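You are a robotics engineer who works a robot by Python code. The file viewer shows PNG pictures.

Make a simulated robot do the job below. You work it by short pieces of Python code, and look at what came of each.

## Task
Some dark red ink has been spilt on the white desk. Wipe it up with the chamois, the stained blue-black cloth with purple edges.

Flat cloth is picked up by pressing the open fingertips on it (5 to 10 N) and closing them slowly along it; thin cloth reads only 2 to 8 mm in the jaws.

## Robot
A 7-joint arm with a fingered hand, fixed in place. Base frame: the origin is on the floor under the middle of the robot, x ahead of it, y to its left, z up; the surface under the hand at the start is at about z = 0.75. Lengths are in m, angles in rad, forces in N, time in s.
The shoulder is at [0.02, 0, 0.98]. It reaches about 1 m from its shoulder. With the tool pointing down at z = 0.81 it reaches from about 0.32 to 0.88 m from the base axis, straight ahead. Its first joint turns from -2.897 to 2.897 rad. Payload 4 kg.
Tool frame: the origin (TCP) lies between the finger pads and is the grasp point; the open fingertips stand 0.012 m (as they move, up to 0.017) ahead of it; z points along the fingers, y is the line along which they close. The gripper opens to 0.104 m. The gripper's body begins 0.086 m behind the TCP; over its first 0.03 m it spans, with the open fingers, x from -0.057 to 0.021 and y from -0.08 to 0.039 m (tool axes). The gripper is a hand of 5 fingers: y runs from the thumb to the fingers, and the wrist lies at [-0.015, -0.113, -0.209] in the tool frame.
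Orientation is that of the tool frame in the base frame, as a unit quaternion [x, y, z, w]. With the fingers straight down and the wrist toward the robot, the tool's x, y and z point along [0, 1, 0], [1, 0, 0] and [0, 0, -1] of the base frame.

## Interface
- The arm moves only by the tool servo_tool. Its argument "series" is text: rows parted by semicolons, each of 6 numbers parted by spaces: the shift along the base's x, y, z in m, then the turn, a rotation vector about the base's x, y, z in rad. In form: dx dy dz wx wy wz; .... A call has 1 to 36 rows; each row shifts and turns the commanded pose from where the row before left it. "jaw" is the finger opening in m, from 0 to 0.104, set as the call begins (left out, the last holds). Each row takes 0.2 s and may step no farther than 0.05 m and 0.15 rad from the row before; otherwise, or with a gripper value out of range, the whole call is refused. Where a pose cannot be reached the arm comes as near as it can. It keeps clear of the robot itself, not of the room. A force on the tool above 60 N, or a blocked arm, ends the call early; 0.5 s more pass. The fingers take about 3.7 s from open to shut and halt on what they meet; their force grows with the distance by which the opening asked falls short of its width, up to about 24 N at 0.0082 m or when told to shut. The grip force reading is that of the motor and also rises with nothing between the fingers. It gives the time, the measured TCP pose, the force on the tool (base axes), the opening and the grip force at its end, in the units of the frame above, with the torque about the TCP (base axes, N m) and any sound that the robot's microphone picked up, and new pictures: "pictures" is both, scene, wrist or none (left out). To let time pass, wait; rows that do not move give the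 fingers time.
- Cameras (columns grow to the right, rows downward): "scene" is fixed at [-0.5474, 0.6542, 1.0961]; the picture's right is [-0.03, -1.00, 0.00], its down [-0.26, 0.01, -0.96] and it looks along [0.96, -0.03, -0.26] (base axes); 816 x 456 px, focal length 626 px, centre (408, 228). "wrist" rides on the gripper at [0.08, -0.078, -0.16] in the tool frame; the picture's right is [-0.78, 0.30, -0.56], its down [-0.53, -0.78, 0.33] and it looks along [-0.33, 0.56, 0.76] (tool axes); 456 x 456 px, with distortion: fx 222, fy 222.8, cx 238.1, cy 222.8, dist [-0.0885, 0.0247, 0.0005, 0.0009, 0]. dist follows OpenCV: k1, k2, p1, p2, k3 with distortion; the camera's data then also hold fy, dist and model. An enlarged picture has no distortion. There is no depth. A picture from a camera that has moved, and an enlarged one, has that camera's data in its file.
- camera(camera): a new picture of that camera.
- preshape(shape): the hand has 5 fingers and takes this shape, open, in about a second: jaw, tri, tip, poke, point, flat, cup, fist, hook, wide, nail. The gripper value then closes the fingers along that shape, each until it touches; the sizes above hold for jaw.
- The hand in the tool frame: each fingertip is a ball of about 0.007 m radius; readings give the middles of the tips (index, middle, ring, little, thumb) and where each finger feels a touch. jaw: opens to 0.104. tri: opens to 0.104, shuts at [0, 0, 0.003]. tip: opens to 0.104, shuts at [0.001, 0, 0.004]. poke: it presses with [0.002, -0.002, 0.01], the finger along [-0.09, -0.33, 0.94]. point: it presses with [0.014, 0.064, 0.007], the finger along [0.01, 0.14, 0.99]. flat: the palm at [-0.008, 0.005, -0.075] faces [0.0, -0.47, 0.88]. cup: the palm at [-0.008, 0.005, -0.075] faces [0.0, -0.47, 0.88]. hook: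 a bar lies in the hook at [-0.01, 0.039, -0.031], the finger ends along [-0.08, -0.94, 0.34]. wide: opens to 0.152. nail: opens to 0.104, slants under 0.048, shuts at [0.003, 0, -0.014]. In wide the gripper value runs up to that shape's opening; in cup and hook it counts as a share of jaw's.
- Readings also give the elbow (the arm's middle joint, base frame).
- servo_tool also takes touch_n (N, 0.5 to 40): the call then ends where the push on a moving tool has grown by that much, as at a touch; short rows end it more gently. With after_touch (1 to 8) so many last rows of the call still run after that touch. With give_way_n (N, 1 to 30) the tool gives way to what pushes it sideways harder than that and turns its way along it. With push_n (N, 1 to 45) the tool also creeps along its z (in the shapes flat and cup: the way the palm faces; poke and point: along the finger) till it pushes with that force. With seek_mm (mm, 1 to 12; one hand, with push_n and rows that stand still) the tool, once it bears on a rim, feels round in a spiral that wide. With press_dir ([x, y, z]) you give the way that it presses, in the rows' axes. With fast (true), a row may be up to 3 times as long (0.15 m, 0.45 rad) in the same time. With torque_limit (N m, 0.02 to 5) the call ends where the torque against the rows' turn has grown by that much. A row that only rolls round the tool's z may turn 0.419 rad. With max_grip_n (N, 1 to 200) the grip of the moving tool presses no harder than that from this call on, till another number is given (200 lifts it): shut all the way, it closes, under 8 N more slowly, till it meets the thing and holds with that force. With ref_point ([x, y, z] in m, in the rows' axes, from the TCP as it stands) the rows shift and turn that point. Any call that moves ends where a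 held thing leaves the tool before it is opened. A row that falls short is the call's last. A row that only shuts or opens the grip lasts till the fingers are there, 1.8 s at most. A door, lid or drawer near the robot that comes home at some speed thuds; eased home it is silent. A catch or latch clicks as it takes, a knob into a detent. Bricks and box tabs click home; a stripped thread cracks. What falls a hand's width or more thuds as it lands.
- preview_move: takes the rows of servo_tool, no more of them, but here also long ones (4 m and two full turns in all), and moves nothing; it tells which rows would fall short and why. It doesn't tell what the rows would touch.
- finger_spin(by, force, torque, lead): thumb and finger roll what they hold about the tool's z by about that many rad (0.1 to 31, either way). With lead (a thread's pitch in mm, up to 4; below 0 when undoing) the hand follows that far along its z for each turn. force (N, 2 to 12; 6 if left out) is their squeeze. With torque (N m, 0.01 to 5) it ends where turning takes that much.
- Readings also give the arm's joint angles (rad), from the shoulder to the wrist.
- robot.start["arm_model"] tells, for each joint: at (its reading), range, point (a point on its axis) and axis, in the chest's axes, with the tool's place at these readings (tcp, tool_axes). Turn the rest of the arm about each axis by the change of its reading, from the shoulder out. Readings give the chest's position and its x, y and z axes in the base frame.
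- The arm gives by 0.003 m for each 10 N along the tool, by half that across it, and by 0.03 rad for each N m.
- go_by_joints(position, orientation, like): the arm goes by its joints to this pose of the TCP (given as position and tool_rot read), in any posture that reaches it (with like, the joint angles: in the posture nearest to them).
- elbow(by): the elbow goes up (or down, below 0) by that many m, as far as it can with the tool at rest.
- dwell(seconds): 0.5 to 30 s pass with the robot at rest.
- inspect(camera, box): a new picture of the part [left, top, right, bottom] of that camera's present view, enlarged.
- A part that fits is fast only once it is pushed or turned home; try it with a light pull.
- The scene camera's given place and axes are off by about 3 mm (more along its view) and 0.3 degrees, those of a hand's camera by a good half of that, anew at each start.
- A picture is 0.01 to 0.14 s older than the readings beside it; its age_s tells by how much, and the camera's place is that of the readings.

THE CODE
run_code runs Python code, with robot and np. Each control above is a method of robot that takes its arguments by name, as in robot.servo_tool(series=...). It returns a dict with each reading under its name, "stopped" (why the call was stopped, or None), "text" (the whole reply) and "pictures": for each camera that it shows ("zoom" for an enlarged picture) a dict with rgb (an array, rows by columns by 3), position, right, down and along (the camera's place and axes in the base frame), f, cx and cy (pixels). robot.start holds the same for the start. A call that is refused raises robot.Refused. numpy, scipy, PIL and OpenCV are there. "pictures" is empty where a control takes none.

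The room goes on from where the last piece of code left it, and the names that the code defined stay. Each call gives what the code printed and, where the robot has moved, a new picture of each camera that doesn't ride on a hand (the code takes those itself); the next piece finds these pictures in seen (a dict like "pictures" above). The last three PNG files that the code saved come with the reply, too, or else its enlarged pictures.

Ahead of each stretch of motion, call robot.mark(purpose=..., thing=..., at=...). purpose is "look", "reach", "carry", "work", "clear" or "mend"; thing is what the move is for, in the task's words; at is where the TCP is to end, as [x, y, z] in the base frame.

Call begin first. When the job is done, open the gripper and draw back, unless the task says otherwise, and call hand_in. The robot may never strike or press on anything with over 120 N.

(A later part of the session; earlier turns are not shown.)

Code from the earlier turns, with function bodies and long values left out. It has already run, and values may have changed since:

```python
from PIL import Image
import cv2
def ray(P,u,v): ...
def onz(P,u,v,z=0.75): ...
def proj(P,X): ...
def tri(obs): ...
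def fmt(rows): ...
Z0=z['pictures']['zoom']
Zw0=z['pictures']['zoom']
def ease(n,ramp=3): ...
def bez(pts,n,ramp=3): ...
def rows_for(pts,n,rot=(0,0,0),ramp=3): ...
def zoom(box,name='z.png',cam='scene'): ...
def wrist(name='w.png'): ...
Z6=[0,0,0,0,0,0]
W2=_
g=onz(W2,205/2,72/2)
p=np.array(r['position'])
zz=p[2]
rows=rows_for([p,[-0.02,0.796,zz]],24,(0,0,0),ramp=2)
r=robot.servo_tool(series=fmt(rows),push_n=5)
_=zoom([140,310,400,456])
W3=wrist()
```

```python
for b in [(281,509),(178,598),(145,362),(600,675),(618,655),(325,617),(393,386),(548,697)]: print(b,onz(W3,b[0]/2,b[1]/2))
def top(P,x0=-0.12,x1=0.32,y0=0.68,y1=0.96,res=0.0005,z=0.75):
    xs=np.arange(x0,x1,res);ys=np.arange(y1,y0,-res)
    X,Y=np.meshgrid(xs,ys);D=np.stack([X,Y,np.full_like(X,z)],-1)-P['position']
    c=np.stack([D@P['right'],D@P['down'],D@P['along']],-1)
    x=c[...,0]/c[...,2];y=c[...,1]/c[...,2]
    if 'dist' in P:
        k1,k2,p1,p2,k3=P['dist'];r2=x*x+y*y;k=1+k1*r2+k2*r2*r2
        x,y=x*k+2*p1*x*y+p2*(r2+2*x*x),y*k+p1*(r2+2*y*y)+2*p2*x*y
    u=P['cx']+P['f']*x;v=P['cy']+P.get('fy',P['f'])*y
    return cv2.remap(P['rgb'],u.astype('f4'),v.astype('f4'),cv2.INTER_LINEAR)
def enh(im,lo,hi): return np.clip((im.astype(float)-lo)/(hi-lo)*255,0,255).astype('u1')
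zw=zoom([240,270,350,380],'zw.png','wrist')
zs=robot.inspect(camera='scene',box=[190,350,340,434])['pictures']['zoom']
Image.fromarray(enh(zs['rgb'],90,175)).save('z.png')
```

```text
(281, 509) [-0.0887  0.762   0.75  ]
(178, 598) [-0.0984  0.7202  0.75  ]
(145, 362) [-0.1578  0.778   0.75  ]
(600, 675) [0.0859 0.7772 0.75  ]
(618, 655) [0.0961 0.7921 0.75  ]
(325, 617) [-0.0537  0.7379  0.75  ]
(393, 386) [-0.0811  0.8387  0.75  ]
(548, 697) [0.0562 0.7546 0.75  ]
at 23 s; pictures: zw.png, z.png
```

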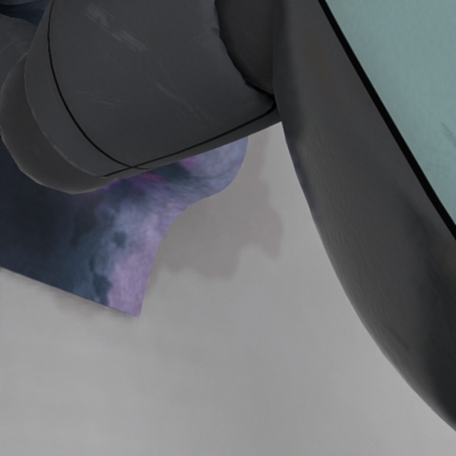

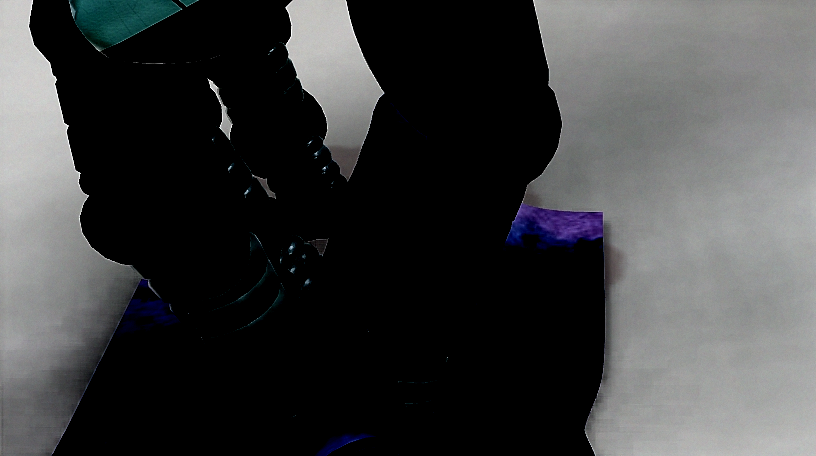

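```python
p=np.array(r['position']);zz=p[2]
from scipy.interpolate import splprep,splev
def poly_rows(pts,n,ramp=2,sm=0.012):
    pts=np.array(pts,float);L=np.r_[0,np.cumsum(np.linalg.norm(np.diff(pts,axis=0),axis=1))]
    s=np.arange(0,L[-1]+1e-9,0.0005);B=np.stack([np.interp(s,L,pts[:,j]) for j in range(pts.shape[1])],1)
    k=int(sm/0.0005);Bp=np.r_[2*B[0]-B[k:0:-1],B,2*B[-1]-B[-2:-k-2:-1]]
    B=np.stack([np.convolve(Bp[:,j],np.ones(2*k+1)/(2*k+1),'valid') for j in range(B.shape[1])],1)
    L=np.r_[0,np.cumsum(np.linalg.norm(np.diff(B,axis=0),axis=1))];e=ease(n,ramp)
    P=np.stack([np.interp(e*L[-1],L,B[:,j]) for j in range(B.shape[1])],1)
    d=np.diff(P,axis=0);return np.c_[d,np.zeros((n,6-d.shape[1]))]
rows=poly_rows([p[:2],[-0.012,0.775],[0.10,0.775],[0.135,0.79]],24)
robot.mark(purpose='work',thing='dark red ink',at=[0.135,0.79,0.762])
r=robot.servo_tool(series=fmt(rows),push_n=7)
print(r['text'])
Z1=zoom([190,350,340,434]);Image.fromarray(enh(Z1['rgb'],90,175)).save('ze.png');W4=wrist()
```

```text
time: 27.9
position: [0.1303, 0.791, 0.7614]
tool_rot: [-0.041, 0.999, 0.0, 0.001]
ft_force: [-1.6, -0.1, 6.4]
moment: [-0.07, 0.05, -0.04]
opening: 0.0
finger_force: 23.8
shape: jaw
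fingertips: [[0.0061, -0.0001, 0.0026], [-0.0116, -0.0028, 0.0021], [-0.0283, -0.0003, 0.0007], [-0.0428, 0.0021, -0.0114], [0.0002, -0.0137, 0.0016]]
joint angles: [-1.131, 1.23, 0.623, 0.852, -0.595, 0.56, -0.056]
elbow: [0.174, 0.3246, 1.1069]
joints allow a turn about the tool's z of: [1.396, -0.698]
chest position: [-0.0006, -0.0004, 0.9794]
chest axes: [[1.0, 0.0, 0.0001], [0.0, 1.0, 0.0002], [-0.0001, -0.0002, 1.0]]
at 28 s; pictures: scene, z.png, ze.png, w.png
```

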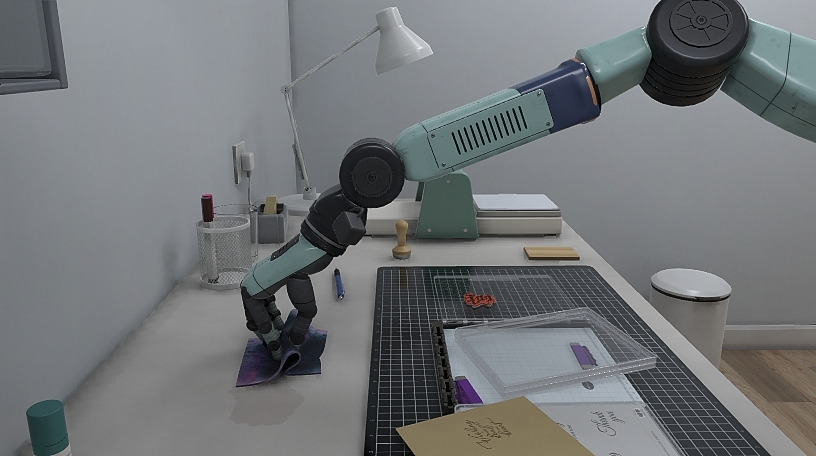

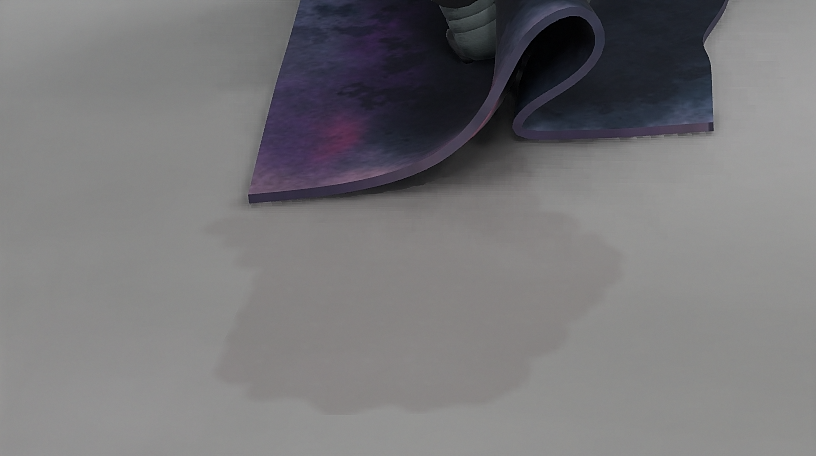

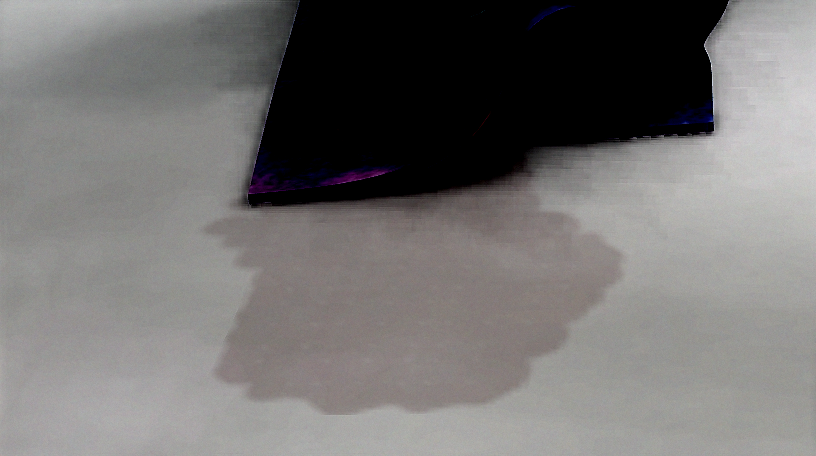

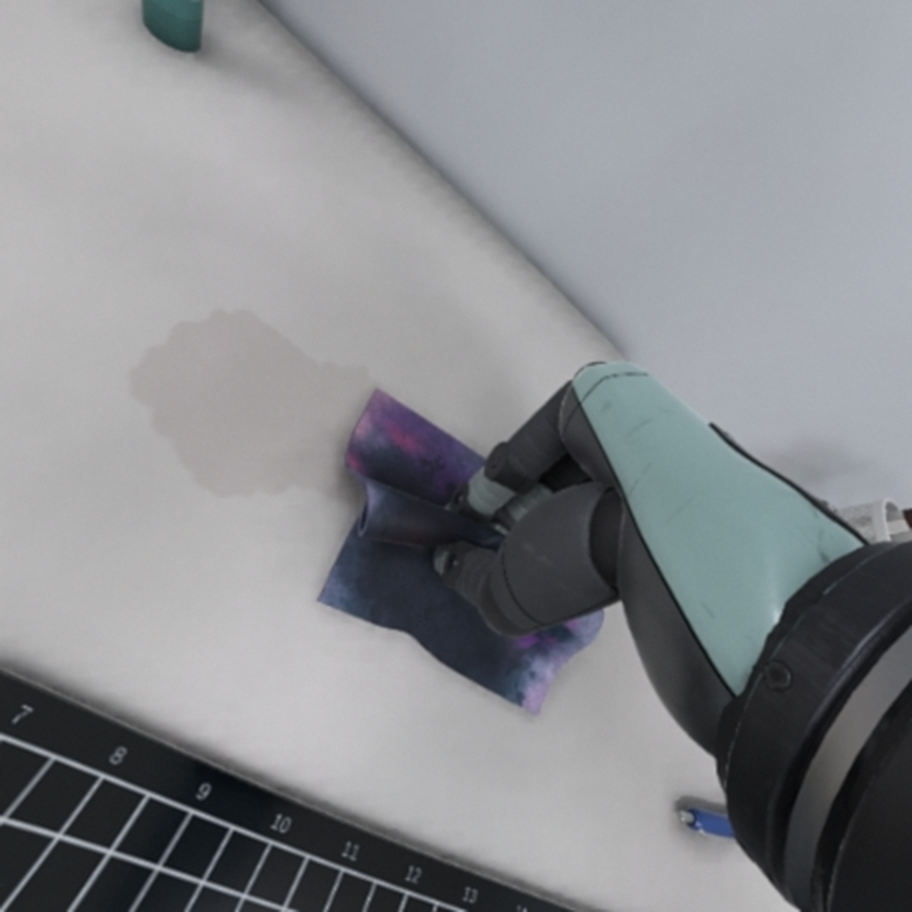

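```python
def redmap(P,name,x0=-0.05,x1=0.16,y0=0.72,y1=0.87,lim=8,sig=3):
    res=0.00025
    T=top(P,x0,x1,y0,y1,res).astype('f4')
    d=cv2.GaussianBlur((T[...,0]-T[...,1])/(T.mean(-1)+1)*140,(0,0),sig)
    base=np.median(d[(T.mean(-1)>110)])
    im=cv2.applyColorMap(np.clip((d-base+2)/(lim+2)*255,0,255).astype('u1'),cv2.COLORMAP_TURBO)[...,::-1].copy()
    im[T.mean(-1)<85]=0
    for x in np.arange(np.ceil(x0/0.02)*0.02,x1,0.02):
        c=int((x-x0)/res);cv2.line(im,(c,0),(c,im.shape[0]),(255,255,255),1);cv2.putText(im,f'{x:.2f}',(c+2,12),0,0.4,(255,255,255))
    for y in np.arange(np.ceil(y0/0.02)*0.02,y1,0.02):
        c=int((y1-y)/res);cv2.line(im,(0,c),(im.shape[1],c),(255,255,255),1);cv2.putText(im,f'{y:.2f}',(2,c-2),0,0.4,(255,255,255))
    Image.fromarray(im).save(name);return d-base
def avgzoom(box,cam='scene',n=4):
    zs=[robot.inspect(camera=cam,box=box)['pictures']['zoom'] for _ in range(n)]
    P=dict(zs[0]);P['rgb']=np.mean([z['rgb'].astype('f4') for z in zs],0);return P
A1=avgzoom([170,330,370,442]);d1=redmap(A1,'m1.png')
B1=avgzoom([40,120,200,280],'wrist');e1=redmap(B1,'m2.png')
Image.fromarray(enh(B1['rgb'],130,210)).resize((912,912)).save('w.png')
```

```text
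at 28 s; pictures: m1.png, m2.png, w.png
```

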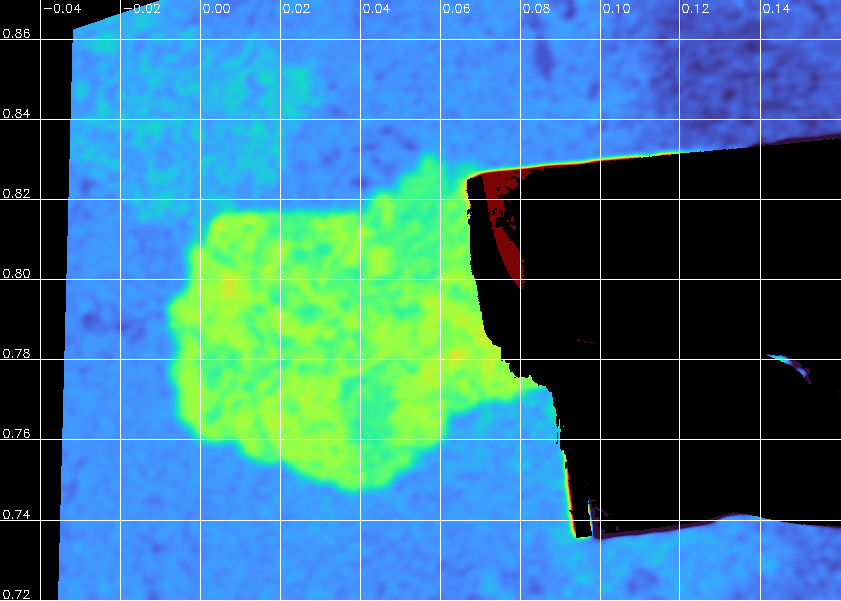

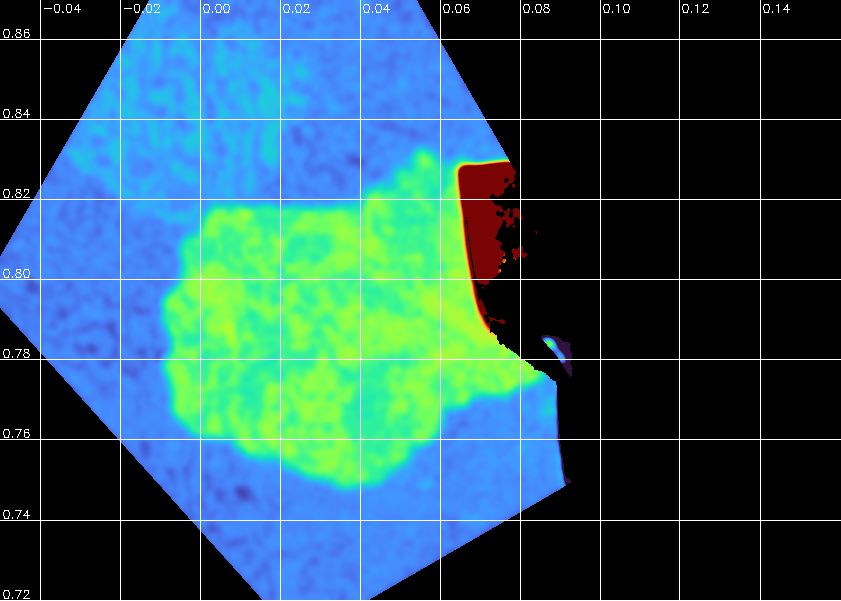

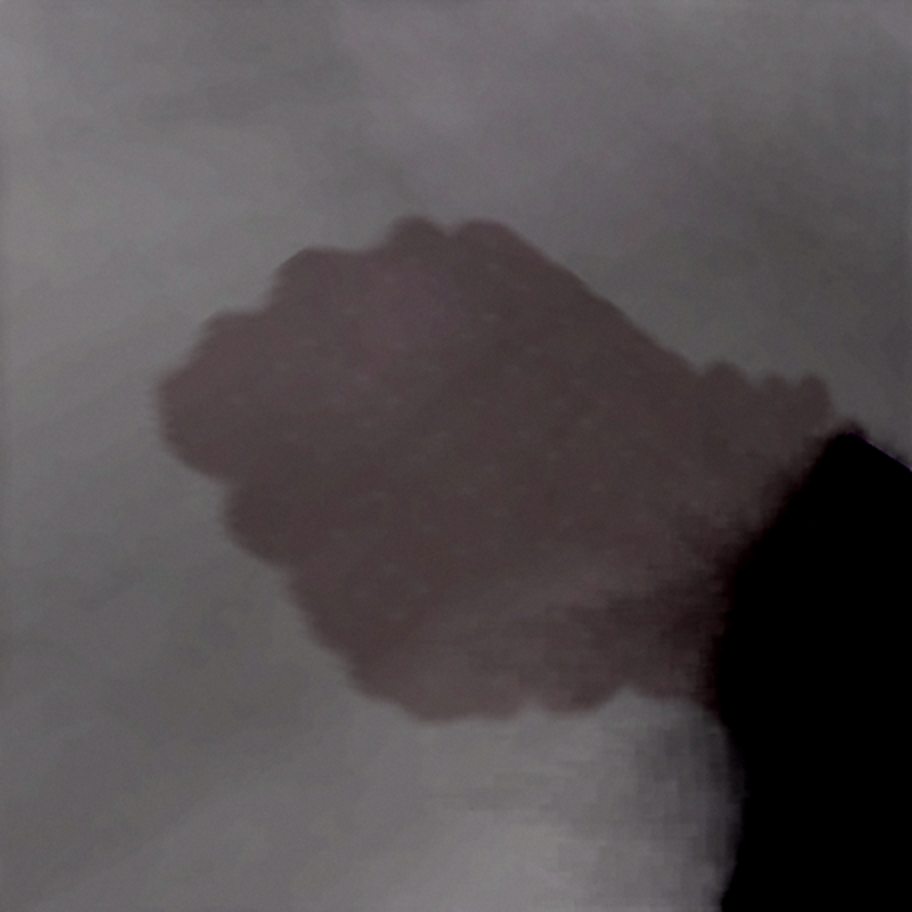

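```python
def patch(P,x,y,h=0.003):
    return top(P,x-h,x+h,y-h,y+h,0.00025).astype('f4').reshape(-1,3).mean(0)
print('after 1 (wrist)',zw['rgb'][235:255,215:250].reshape(-1,3).mean(0),zw['rgb'][280:300,230:265].reshape(-1,3).mean(0))
print('after 2 (wrist)',patch(B1,0.05,0.762),patch(B1,0.058,0.748),patch(B1,0.0,0.78),patch(B1,-0.018,0.78))
for xy in [(0.0,0.78),(0.02,0.77),(0.02,0.79),(0.02,0.81),(0.04,0.755),(0.043,0.768),(-0.018,0.78),(0.02,0.74),(0.02,0.83)]:
    print(xy,patch(A1,*xy),patch(Z0,*xy))
_=redmap(zw,'m1.png')
```

```text
after 1 (wrist) [137.2071 134.3443 135.0614] [149.4243 149.05   150.2871]
after 2 (wrist) [154.4391 151.0293 151.5071] [165.7514 164.5215 164.9231] [155.7622 152.2477 152.983 ] [167.5288 166.7414 167.5506]
(0.0, 0.78) [135.9992 133.3778 132.6598] [92.7067 70.1017 72.7433]
(0.02, 0.77) [134.1463 131.3219 130.4311] [72.3117 44.6933 46.25  ]
(0.02, 0.79) [133.973  130.9986 130.4185] [69.08   40.4867 41.78  ]
(0.02, 0.81) [132.664  130.1327 129.4462] [81.1283 55.505  57.6867]
(0.04, 0.755) [136.397  133.9708 133.1579] [115.5408 103.8544 105.6208]
(0.043, 0.768) [136.5305 134.4036 133.5638] [74.696  50.2368 52.208 ]
(-0.018, 0.78) [146.9431 146.7358 145.9628] [156.75   157.0667 156.5983]
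(0.02, 0.74) [139.5009 139.2448 138.1238] [150.51   150.9667 150.46  ]
(0.02, 0.83) [140.3204 139.6175 139.2421] [160.36   160.0683 160.2833]
at 28 s; pictures: m1.png
```

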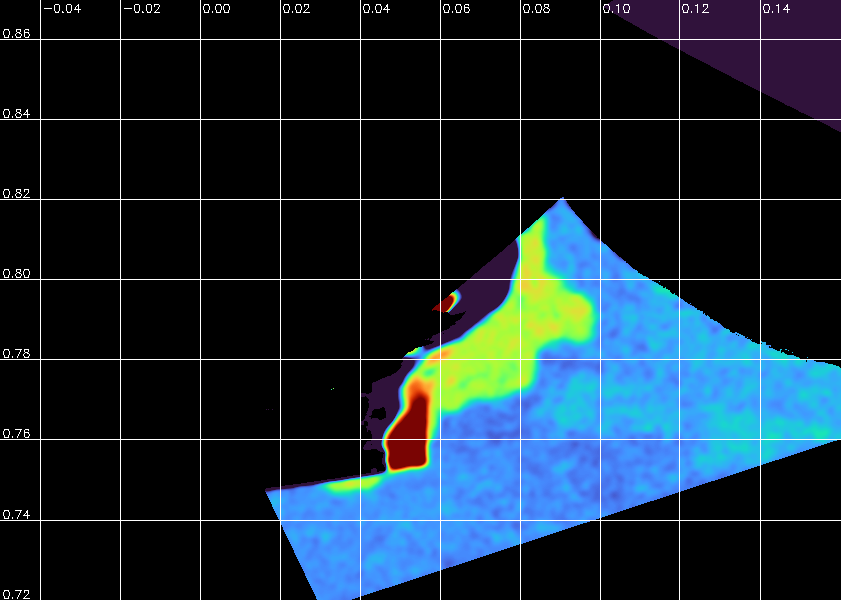

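```python
p=np.array(r['position'])
rows=poly_rows([[0.133,0.79],[0.10,0.822],[-0.016,0.820],[-0.016,0.795],[0.11,0.797],[0.17,0.815]],36,sm=0.01)
print(np.linalg.norm(rows[:,:3],axis=1).max())
robot.mark(purpose='work',thing='dark red ink',at=[0.17,0.815,0.761])
r=robot.servo_tool(series=fmt(rows),push_n=12)
print(r['text'])
A2=avgzoom([170,330,370,442]);d2=redmap(A2,'m1.png')
Image.fromarray(A2['rgb'].astype('u1')).save('z.png');W5=wrist()
for xy in [(0.0,0.78),(0.02,0.77),(0.02,0.79),(0.02,0.81),(0.04,0.755),(0.043,0.768),(-0.018,0.78),(0.02,0.74),(0.02,0.83)]:
    print(xy,patch(A1,*xy),patch(A2,*xy))
```

```text
0.010782921426219451
time: 35.6
position: [0.1676, 0.8164, 0.7609]
tool_rot: [-0.041, 0.999, 0.001, 0.001]
ft_force: [-3.9, -1.1, 12.0]
moment: [-0.08, 0.06, 0.0]
opening: 0.0
finger_force: 23.8
shape: jaw
fingertips: [[0.0061, -0.0001, 0.0026], [-0.0116, -0.0028, 0.0021], [-0.0283, -0.0003, 0.0007], [-0.0428, 0.0021, -0.0114], [0.0002, -0.0137, 0.0016]]
joint angles: [-1.147, 1.339, 0.658, 0.613, -0.536, 0.674, -0.208]
elbow: [0.1702, 0.3378, 1.0669]
joints allow a turn about the tool's z of: [1.222, -0.349]
chest position: [-0.0006, -0.0006, 0.9794]
chest axes: [[1.0, 0.0, 0.0001], [0.0, 1.0, 0.0003], [-0.0001, -0.0003, 1.0]]
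(0.0, 0.78) [135.9992 133.3778 132.6598] [145.4137 143.8299 143.2254]
(0.02, 0.77) [134.1463 131.3219 130.4311] [140.9582 139.6154 138.7536]
(0.02, 0.79) [133.973  130.9986 130.4185] [143.631  142.111  141.0794]
(0.02, 0.81) [132.664  130.1327 129.4462] [144.6155 143.2141 142.5325]
(0.04, 0.755) [136.397  133.9708 133.1579] [138.1076 136.5001 135.5099]
(0.043, 0.768) [136.5305 134.4036 133.5638] [137.9814 136.7111 135.9212]
(-0.018, 0.78) [146.9431 146.7358 145.9628] [153.2605 153.1272 152.5397]
(0.02, 0.74) [139.5009 139.2448 138.1238] [142.942  142.7477 141.5274]
(0.02, 0.83) [140.3204 139.6175 139.2421] [146.3519 145.6897 145.559 ]
at 36 s; pictures: scene, m1.png, z.png, w.png
```

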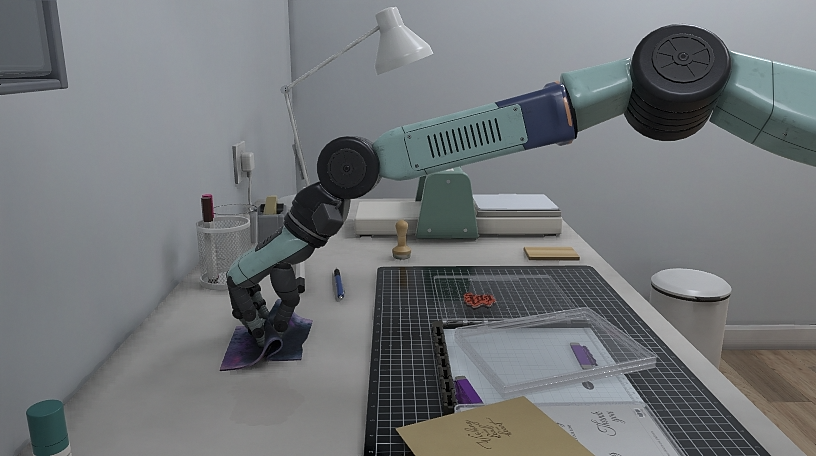

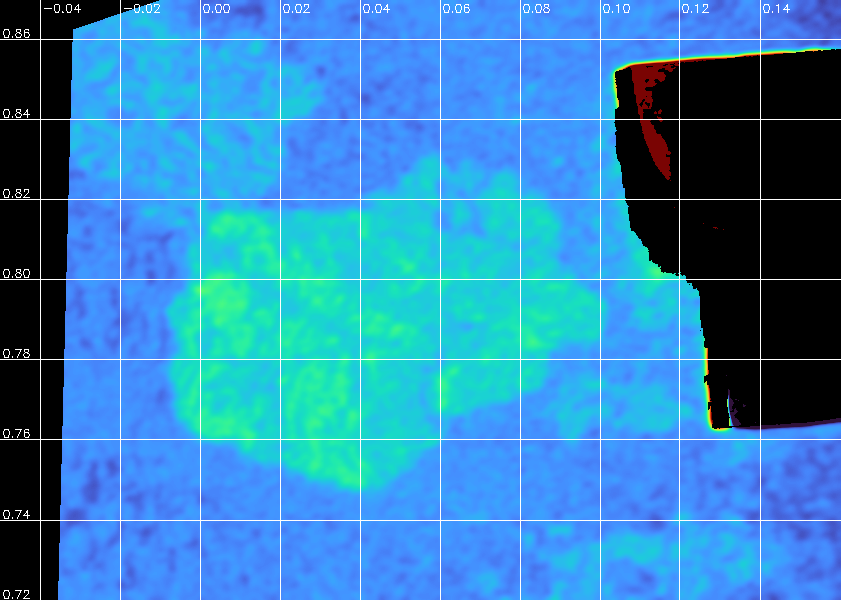

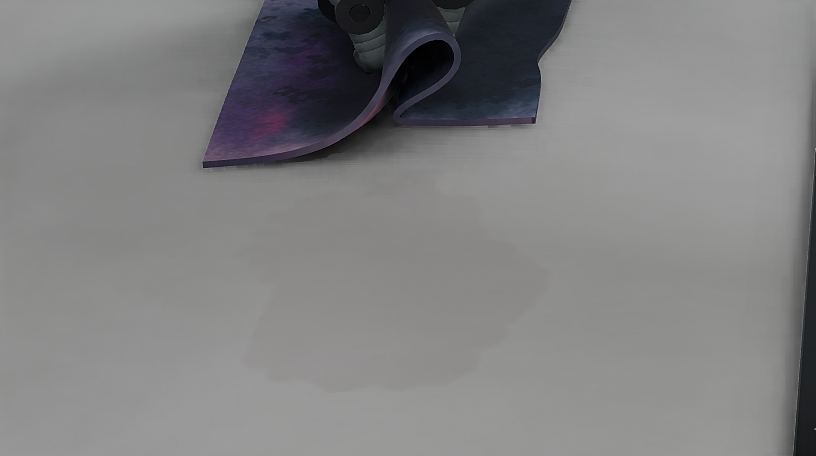

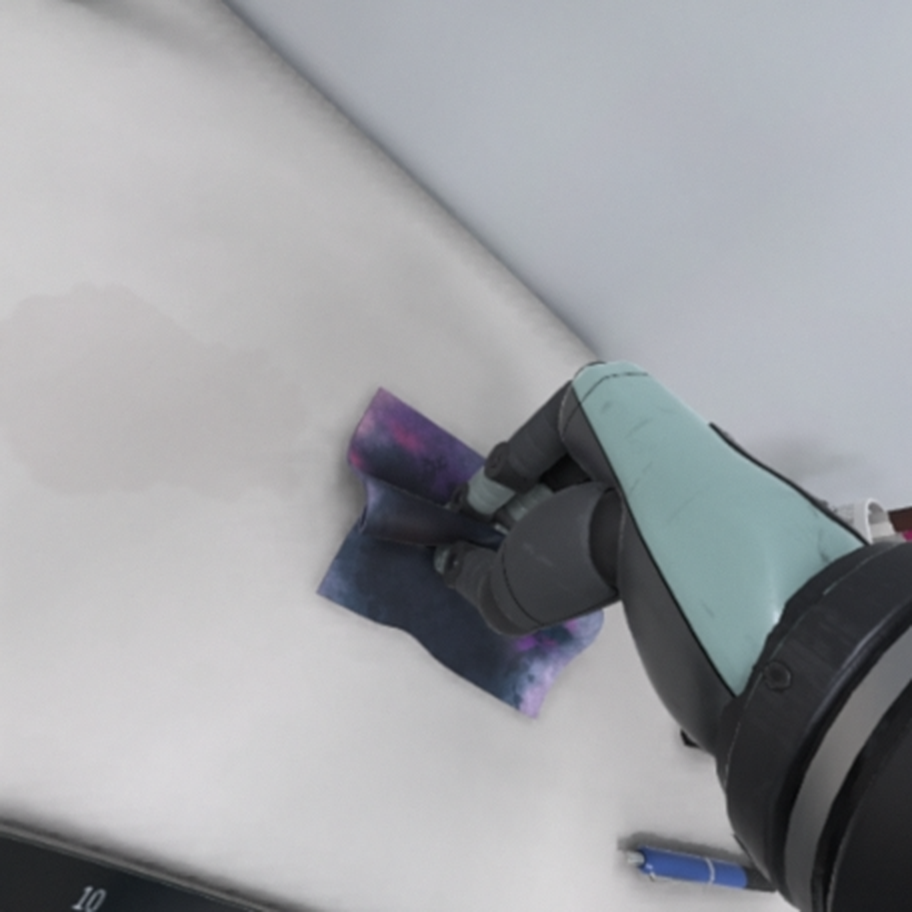

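```python
rows=rows_for([[0.169,0.816,0],[0.206,0.832,0]],7,ramp=2)
robot.mark(purpose='carry',thing='chamois',at=[0.205,0.832,0.762])
r=robot.servo_tool(series=fmt(rows),push_n=4)
print(r['text'])
A3=avgzoom([170,330,370,442]);d3=redmap(A3,'m1.png')
_=zoom([150,280,420,432]);W6=wrist()
for xy in [(0.0,0.78),(0.02,0.77),(0.02,0.79),(0.02,0.81),(0.04,0.755),(0.043,0.768),(-0.018,0.78),(0.02,0.74),(0.02,0.83)]:
    print(xy,[round(float(np.subtract(*patch(A,*xy)[:2])),2) for A in (A1,A2,A3)])
```

```text
time: 37.3
position: [0.2049, 0.8315, 0.7623]
tool_rot: [-0.042, 0.999, 0.0, 0.002]
ft_force: [-1.7, -0.9, 4.7]
moment: [-0.04, 0.03, -0.02]
opening: 0.0
finger_force: 23.5
shape: jaw
fingertips: [[0.0061, -0.0001, 0.0026], [-0.0116, -0.0028, 0.0021], [-0.0283, -0.0003, 0.0007], [-0.0428, 0.0021, -0.0114], [0.0002, -0.0137, 0.0016]]
joint angles: [-1.178, 1.454, 0.707, 0.339, -0.501, 0.81, -0.353]
elbow: [0.1659, 0.3481, 1.0241]
joints allow a turn about the tool's z of: [1.047, -0.175]
chest position: [-0.0006, -0.0004, 0.9794]
chest axes: [[1.0, 0.0, 0.0001], [0.0, 1.0, 0.0001], [-0.0001, -0.0001, 1.0]]
(0.0, 0.78) [2.62, 1.58, 1.24]
(0.02, 0.77) [2.82, 1.34, 1.6]
(0.02, 0.79) [2.97, 1.52, 1.22]
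(0.02, 0.81) [2.53, 1.4, 1.26]
(0.04, 0.755) [2.43, 1.61, 1.19]
(0.043, 0.768) [2.13, 1.27, 1.19]
(-0.018, 0.78) [0.21, 0.13, -0.01]
(0.02, 0.74) [0.26, 0.19, 0.1]
(0.02, 0.83) [0.7, 0.66, 0.49]
at 37 s; pictures: scene, m1.png, z.png, w.png
```

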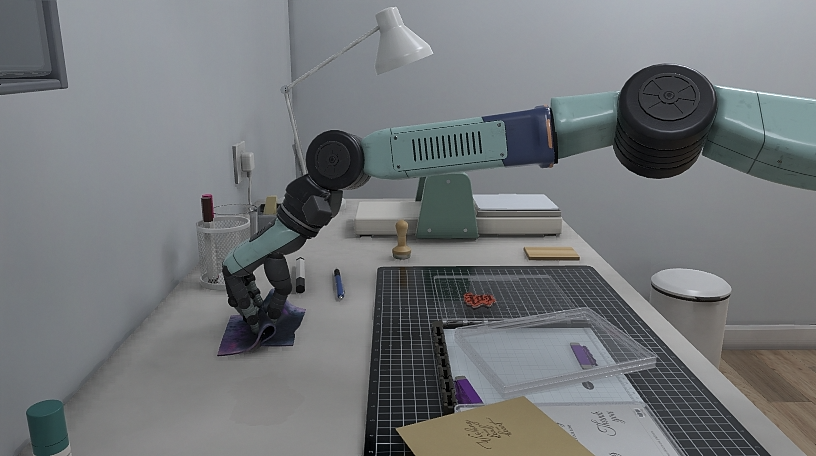

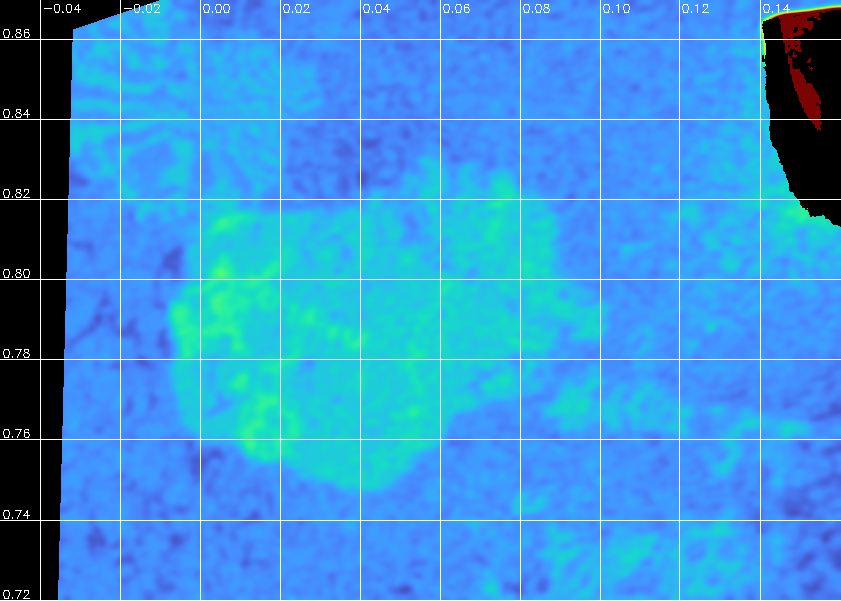

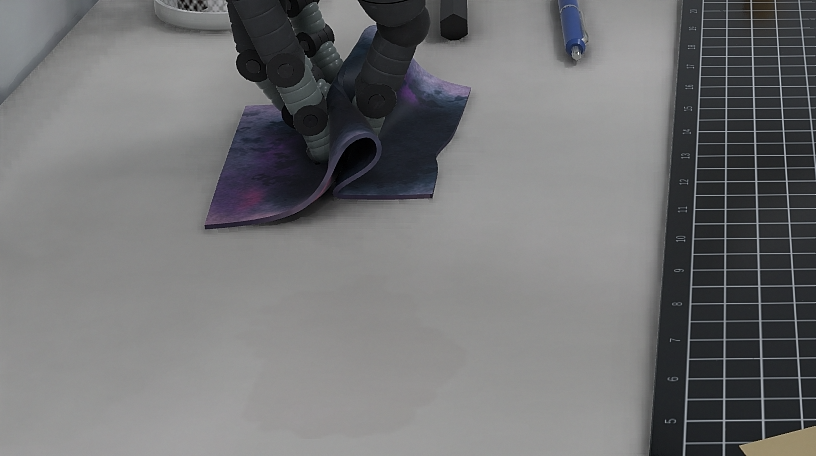

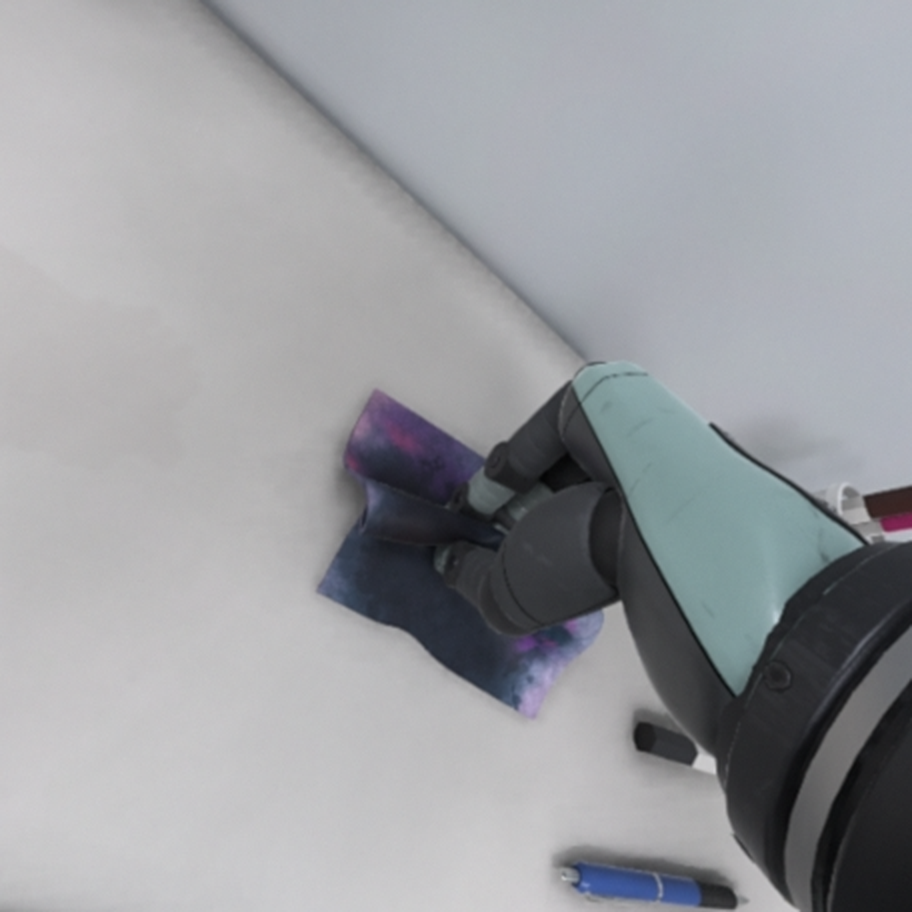

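```python
robot.mark(purpose='clear',thing='chamois',at=[0.205,0.832,0.763])
r=robot.servo_tool(series=fmt([Z6]*8),jaw=0.064,push_n=4)
print(r['text'])
A4=avgzoom([170,330,370,442]);d4=redmap(A4,'m1.png')
_=zoom([150,280,420,432]);W7=wrist()
```

```text
time: 40.0
position: [0.2071, 0.8321, 0.7637]
tool_rot: [-0.041, 0.999, 0.001, 0.003]
ft_force: [0.5, 1.3, 3.5]
mean force: [-0.15, 0.97, 4.54]
moment: [0.0, 0.02, -0.01]
opening: 0.0505
finger_force: 0.4
shape: jaw
fingertips: [[0.0052, 0.0332, 0.0027], [-0.0114, 0.0377, 0.0035], [-0.0269, 0.0303, 0.0005], [-0.0433, 0.0321, -0.0119], [0.0005, -0.0283, 0.003]]
joint angles: [-1.18, 1.454, 0.707, 0.332, -0.499, 0.812, -0.354]
elbow: [0.1659, 0.3481, 1.0241]
joints allow a turn about the tool's z of: [1.047, -0.175]
chest position: [-0.0005, -0.0004, 0.9794]
chest axes: [[1.0, 0.0, 0.0], [0.0, 1.0, 0.0001], [0.0, -0.0001, 1.0]]
at 40 s; pictures: scene, m1.png, z.png, w.png
```

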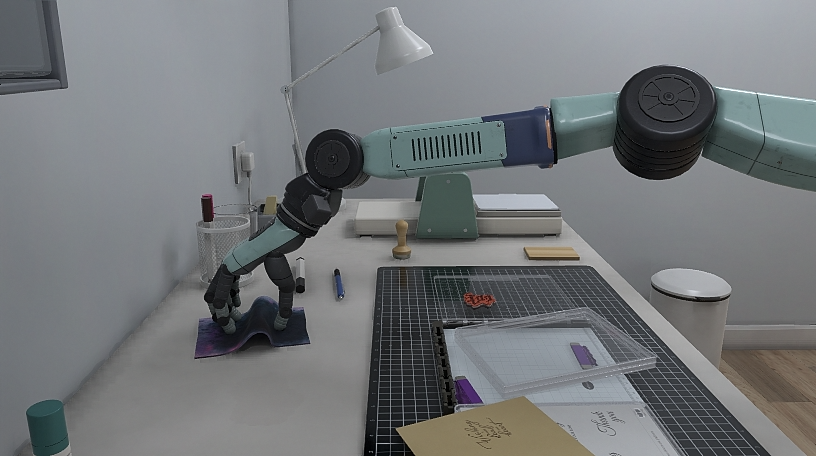

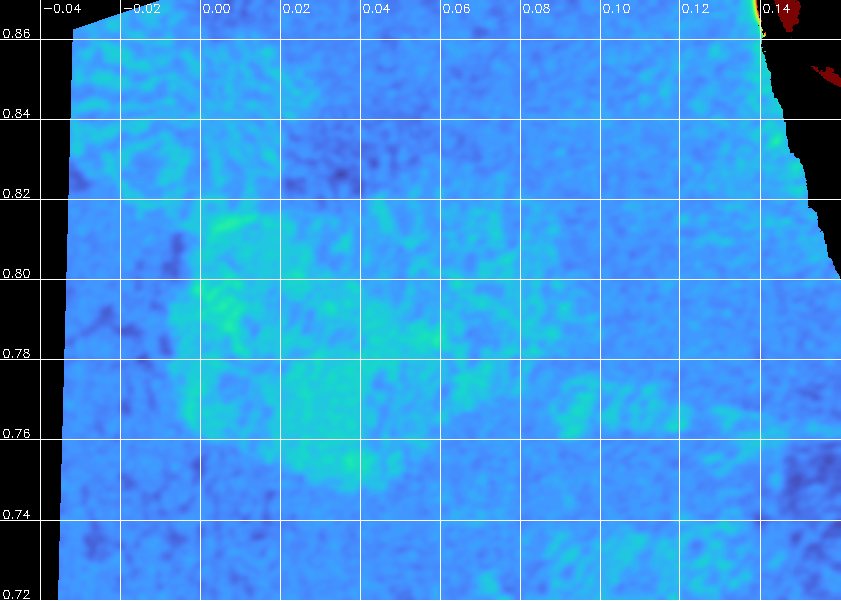

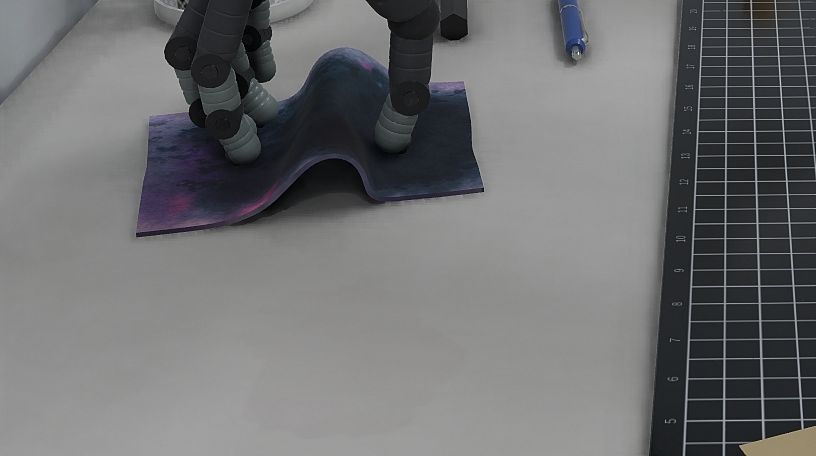

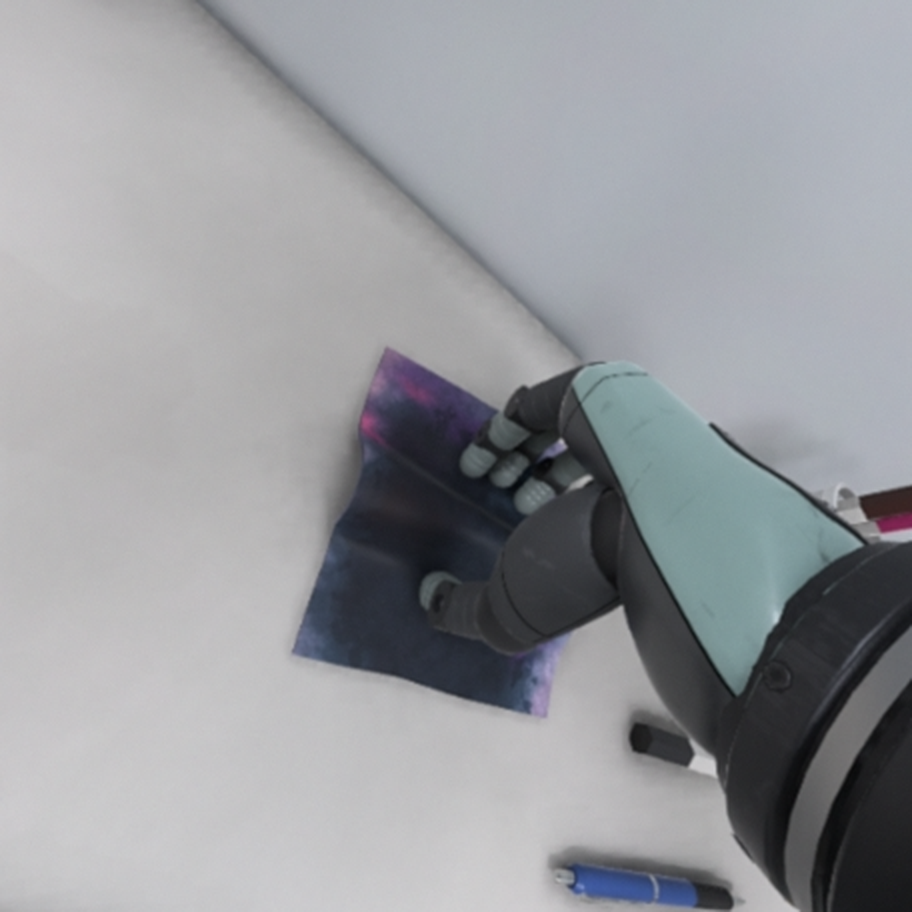

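```python
p=np.array(r['position']);end=[0.17,0.72,0.92]
rows=np.r_[np.zeros((3,6)),rows_for([p,[0.205,0.827,0.83],[0.195,0.79,0.89],end],10)]
pv=robot.preview_move(series=fmt(rows))['text'];print(pv)
if pv.startswith('every row'):
    robot.mark(purpose='clear',thing='chamois',at=end)
    r=robot.servo_tool(series=fmt(rows),jaw=0.10)
    print(r['text'])
    A5=avgzoom([170,330,370,442]);d5=redmap(A5,'m1.png')
    _=zoom([0,230,404,456]);W8=wrist()
```

```text
every row is in reach
fingertips at the last pose, as now bent (base frame): [[0.16, 0.752, 0.913], [0.177, 0.757, 0.913], [0.193, 0.752, 0.916], [0.209, 0.755, 0.929], [0.171, 0.69, 0.914]]
time: 44.0
position: [0.1688, 0.7214, 0.9161]
tool_rot: [-0.041, 0.999, 0.0, 0.002]
ft_force: [-0.2, 1.0, 0.3]
moment: [0.02, 0.02, 0.01]
opening: 0.096
finger_force: 0.1
shape: jaw
fingertips: [[0.0058, 0.0548, 0.0034], [-0.0109, 0.057, 0.0041], [-0.0278, 0.0569, 0.0002], [-0.0433, 0.0554, -0.0189], [0.0007, -0.0578, 0.0019]]
joint angles: [-0.951, 0.892, 0.686, 1.093, -0.456, 0.679, -0.129]
elbow: [0.1919, 0.2412, 1.2142]
joints allow a turn about the tool's z of: [1.92, -1.047]
chest position: [-0.0005, -0.0003, 0.9794]
chest axes: [[1.0, 0.0, 0.0], [0.0, 1.0, 0.0], [0.0, 0.0, 1.0]]
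at 44 s; pictures: scene, m1.png, z.png, w.png
```

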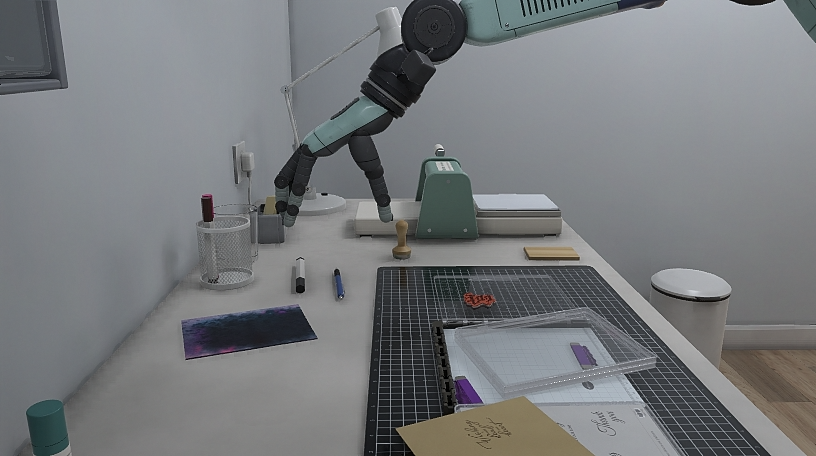

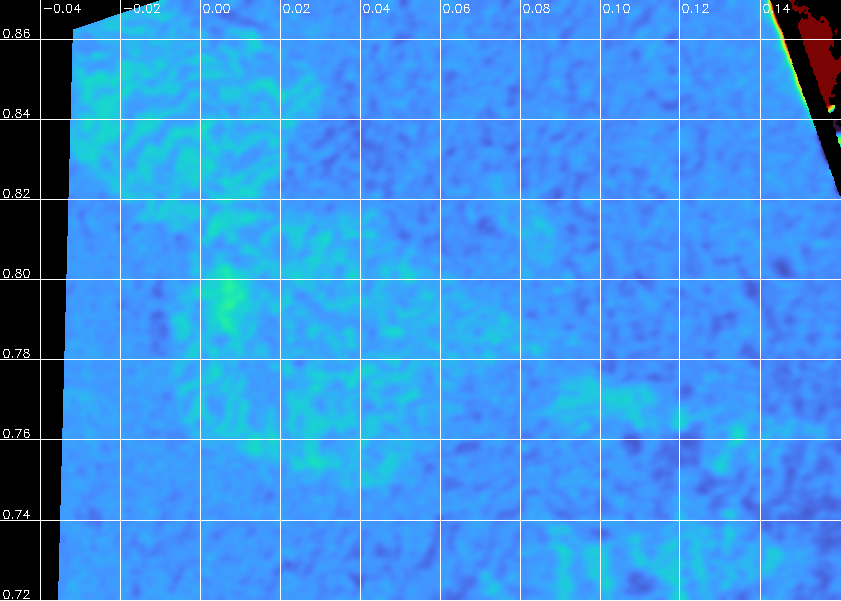

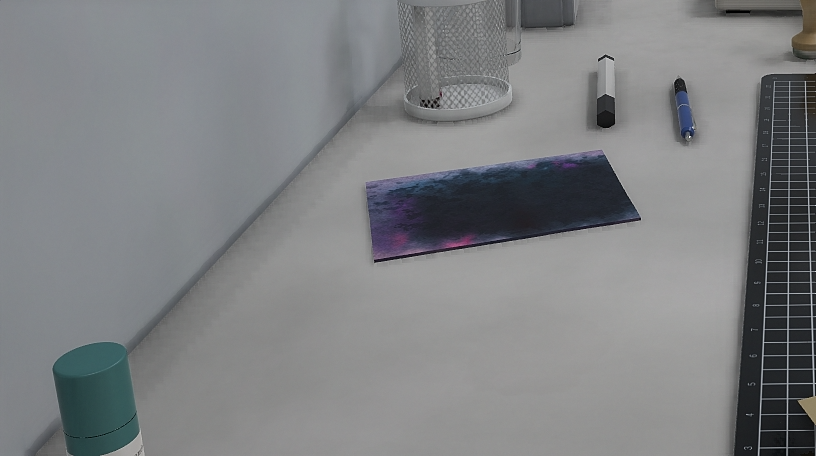

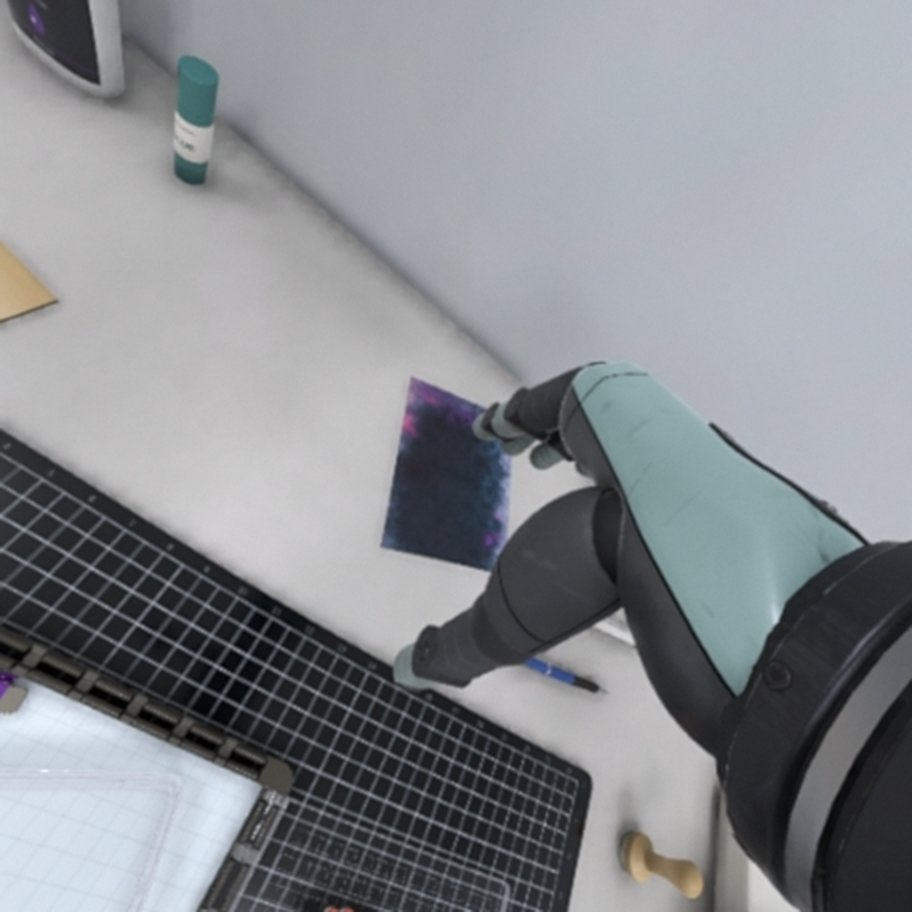

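```python
Zf=zoom([200,365,336,441]);_=redmap(Z0,'m0.png')
_=zoom([10,100,210,300],'zw.png','wrist')
print('tag corner',onz(W8,58/2,301/2))
print('cloth centre',np.mean([onz(Zw0,*q,0.752) for q in [(366,182),(602,150),(641,217),(374,260)]],0))
```

```text
tag corner [-0.0889  0.7659  0.75  ]
cloth centre [0.2144 0.8449 0.752 ]
at 44 s; pictures: z.png, m0.png, zw.png
```

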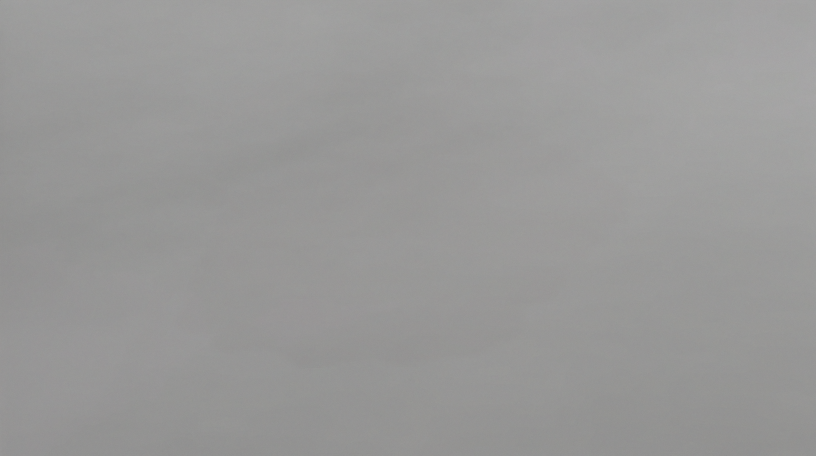

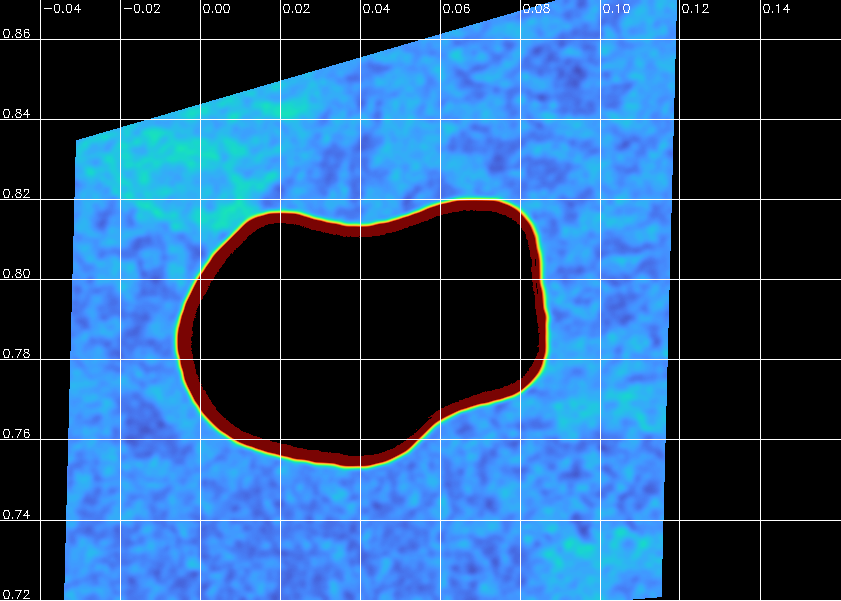

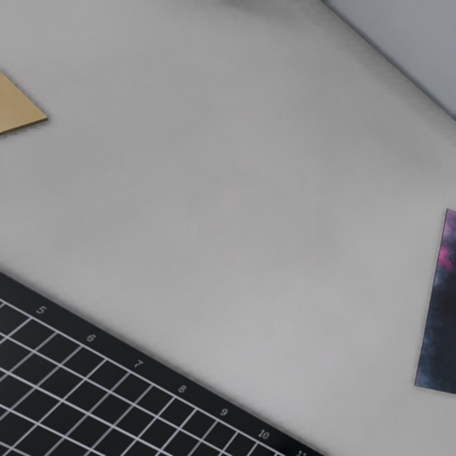

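Request:
hand_in()

```text
Handed in.
```

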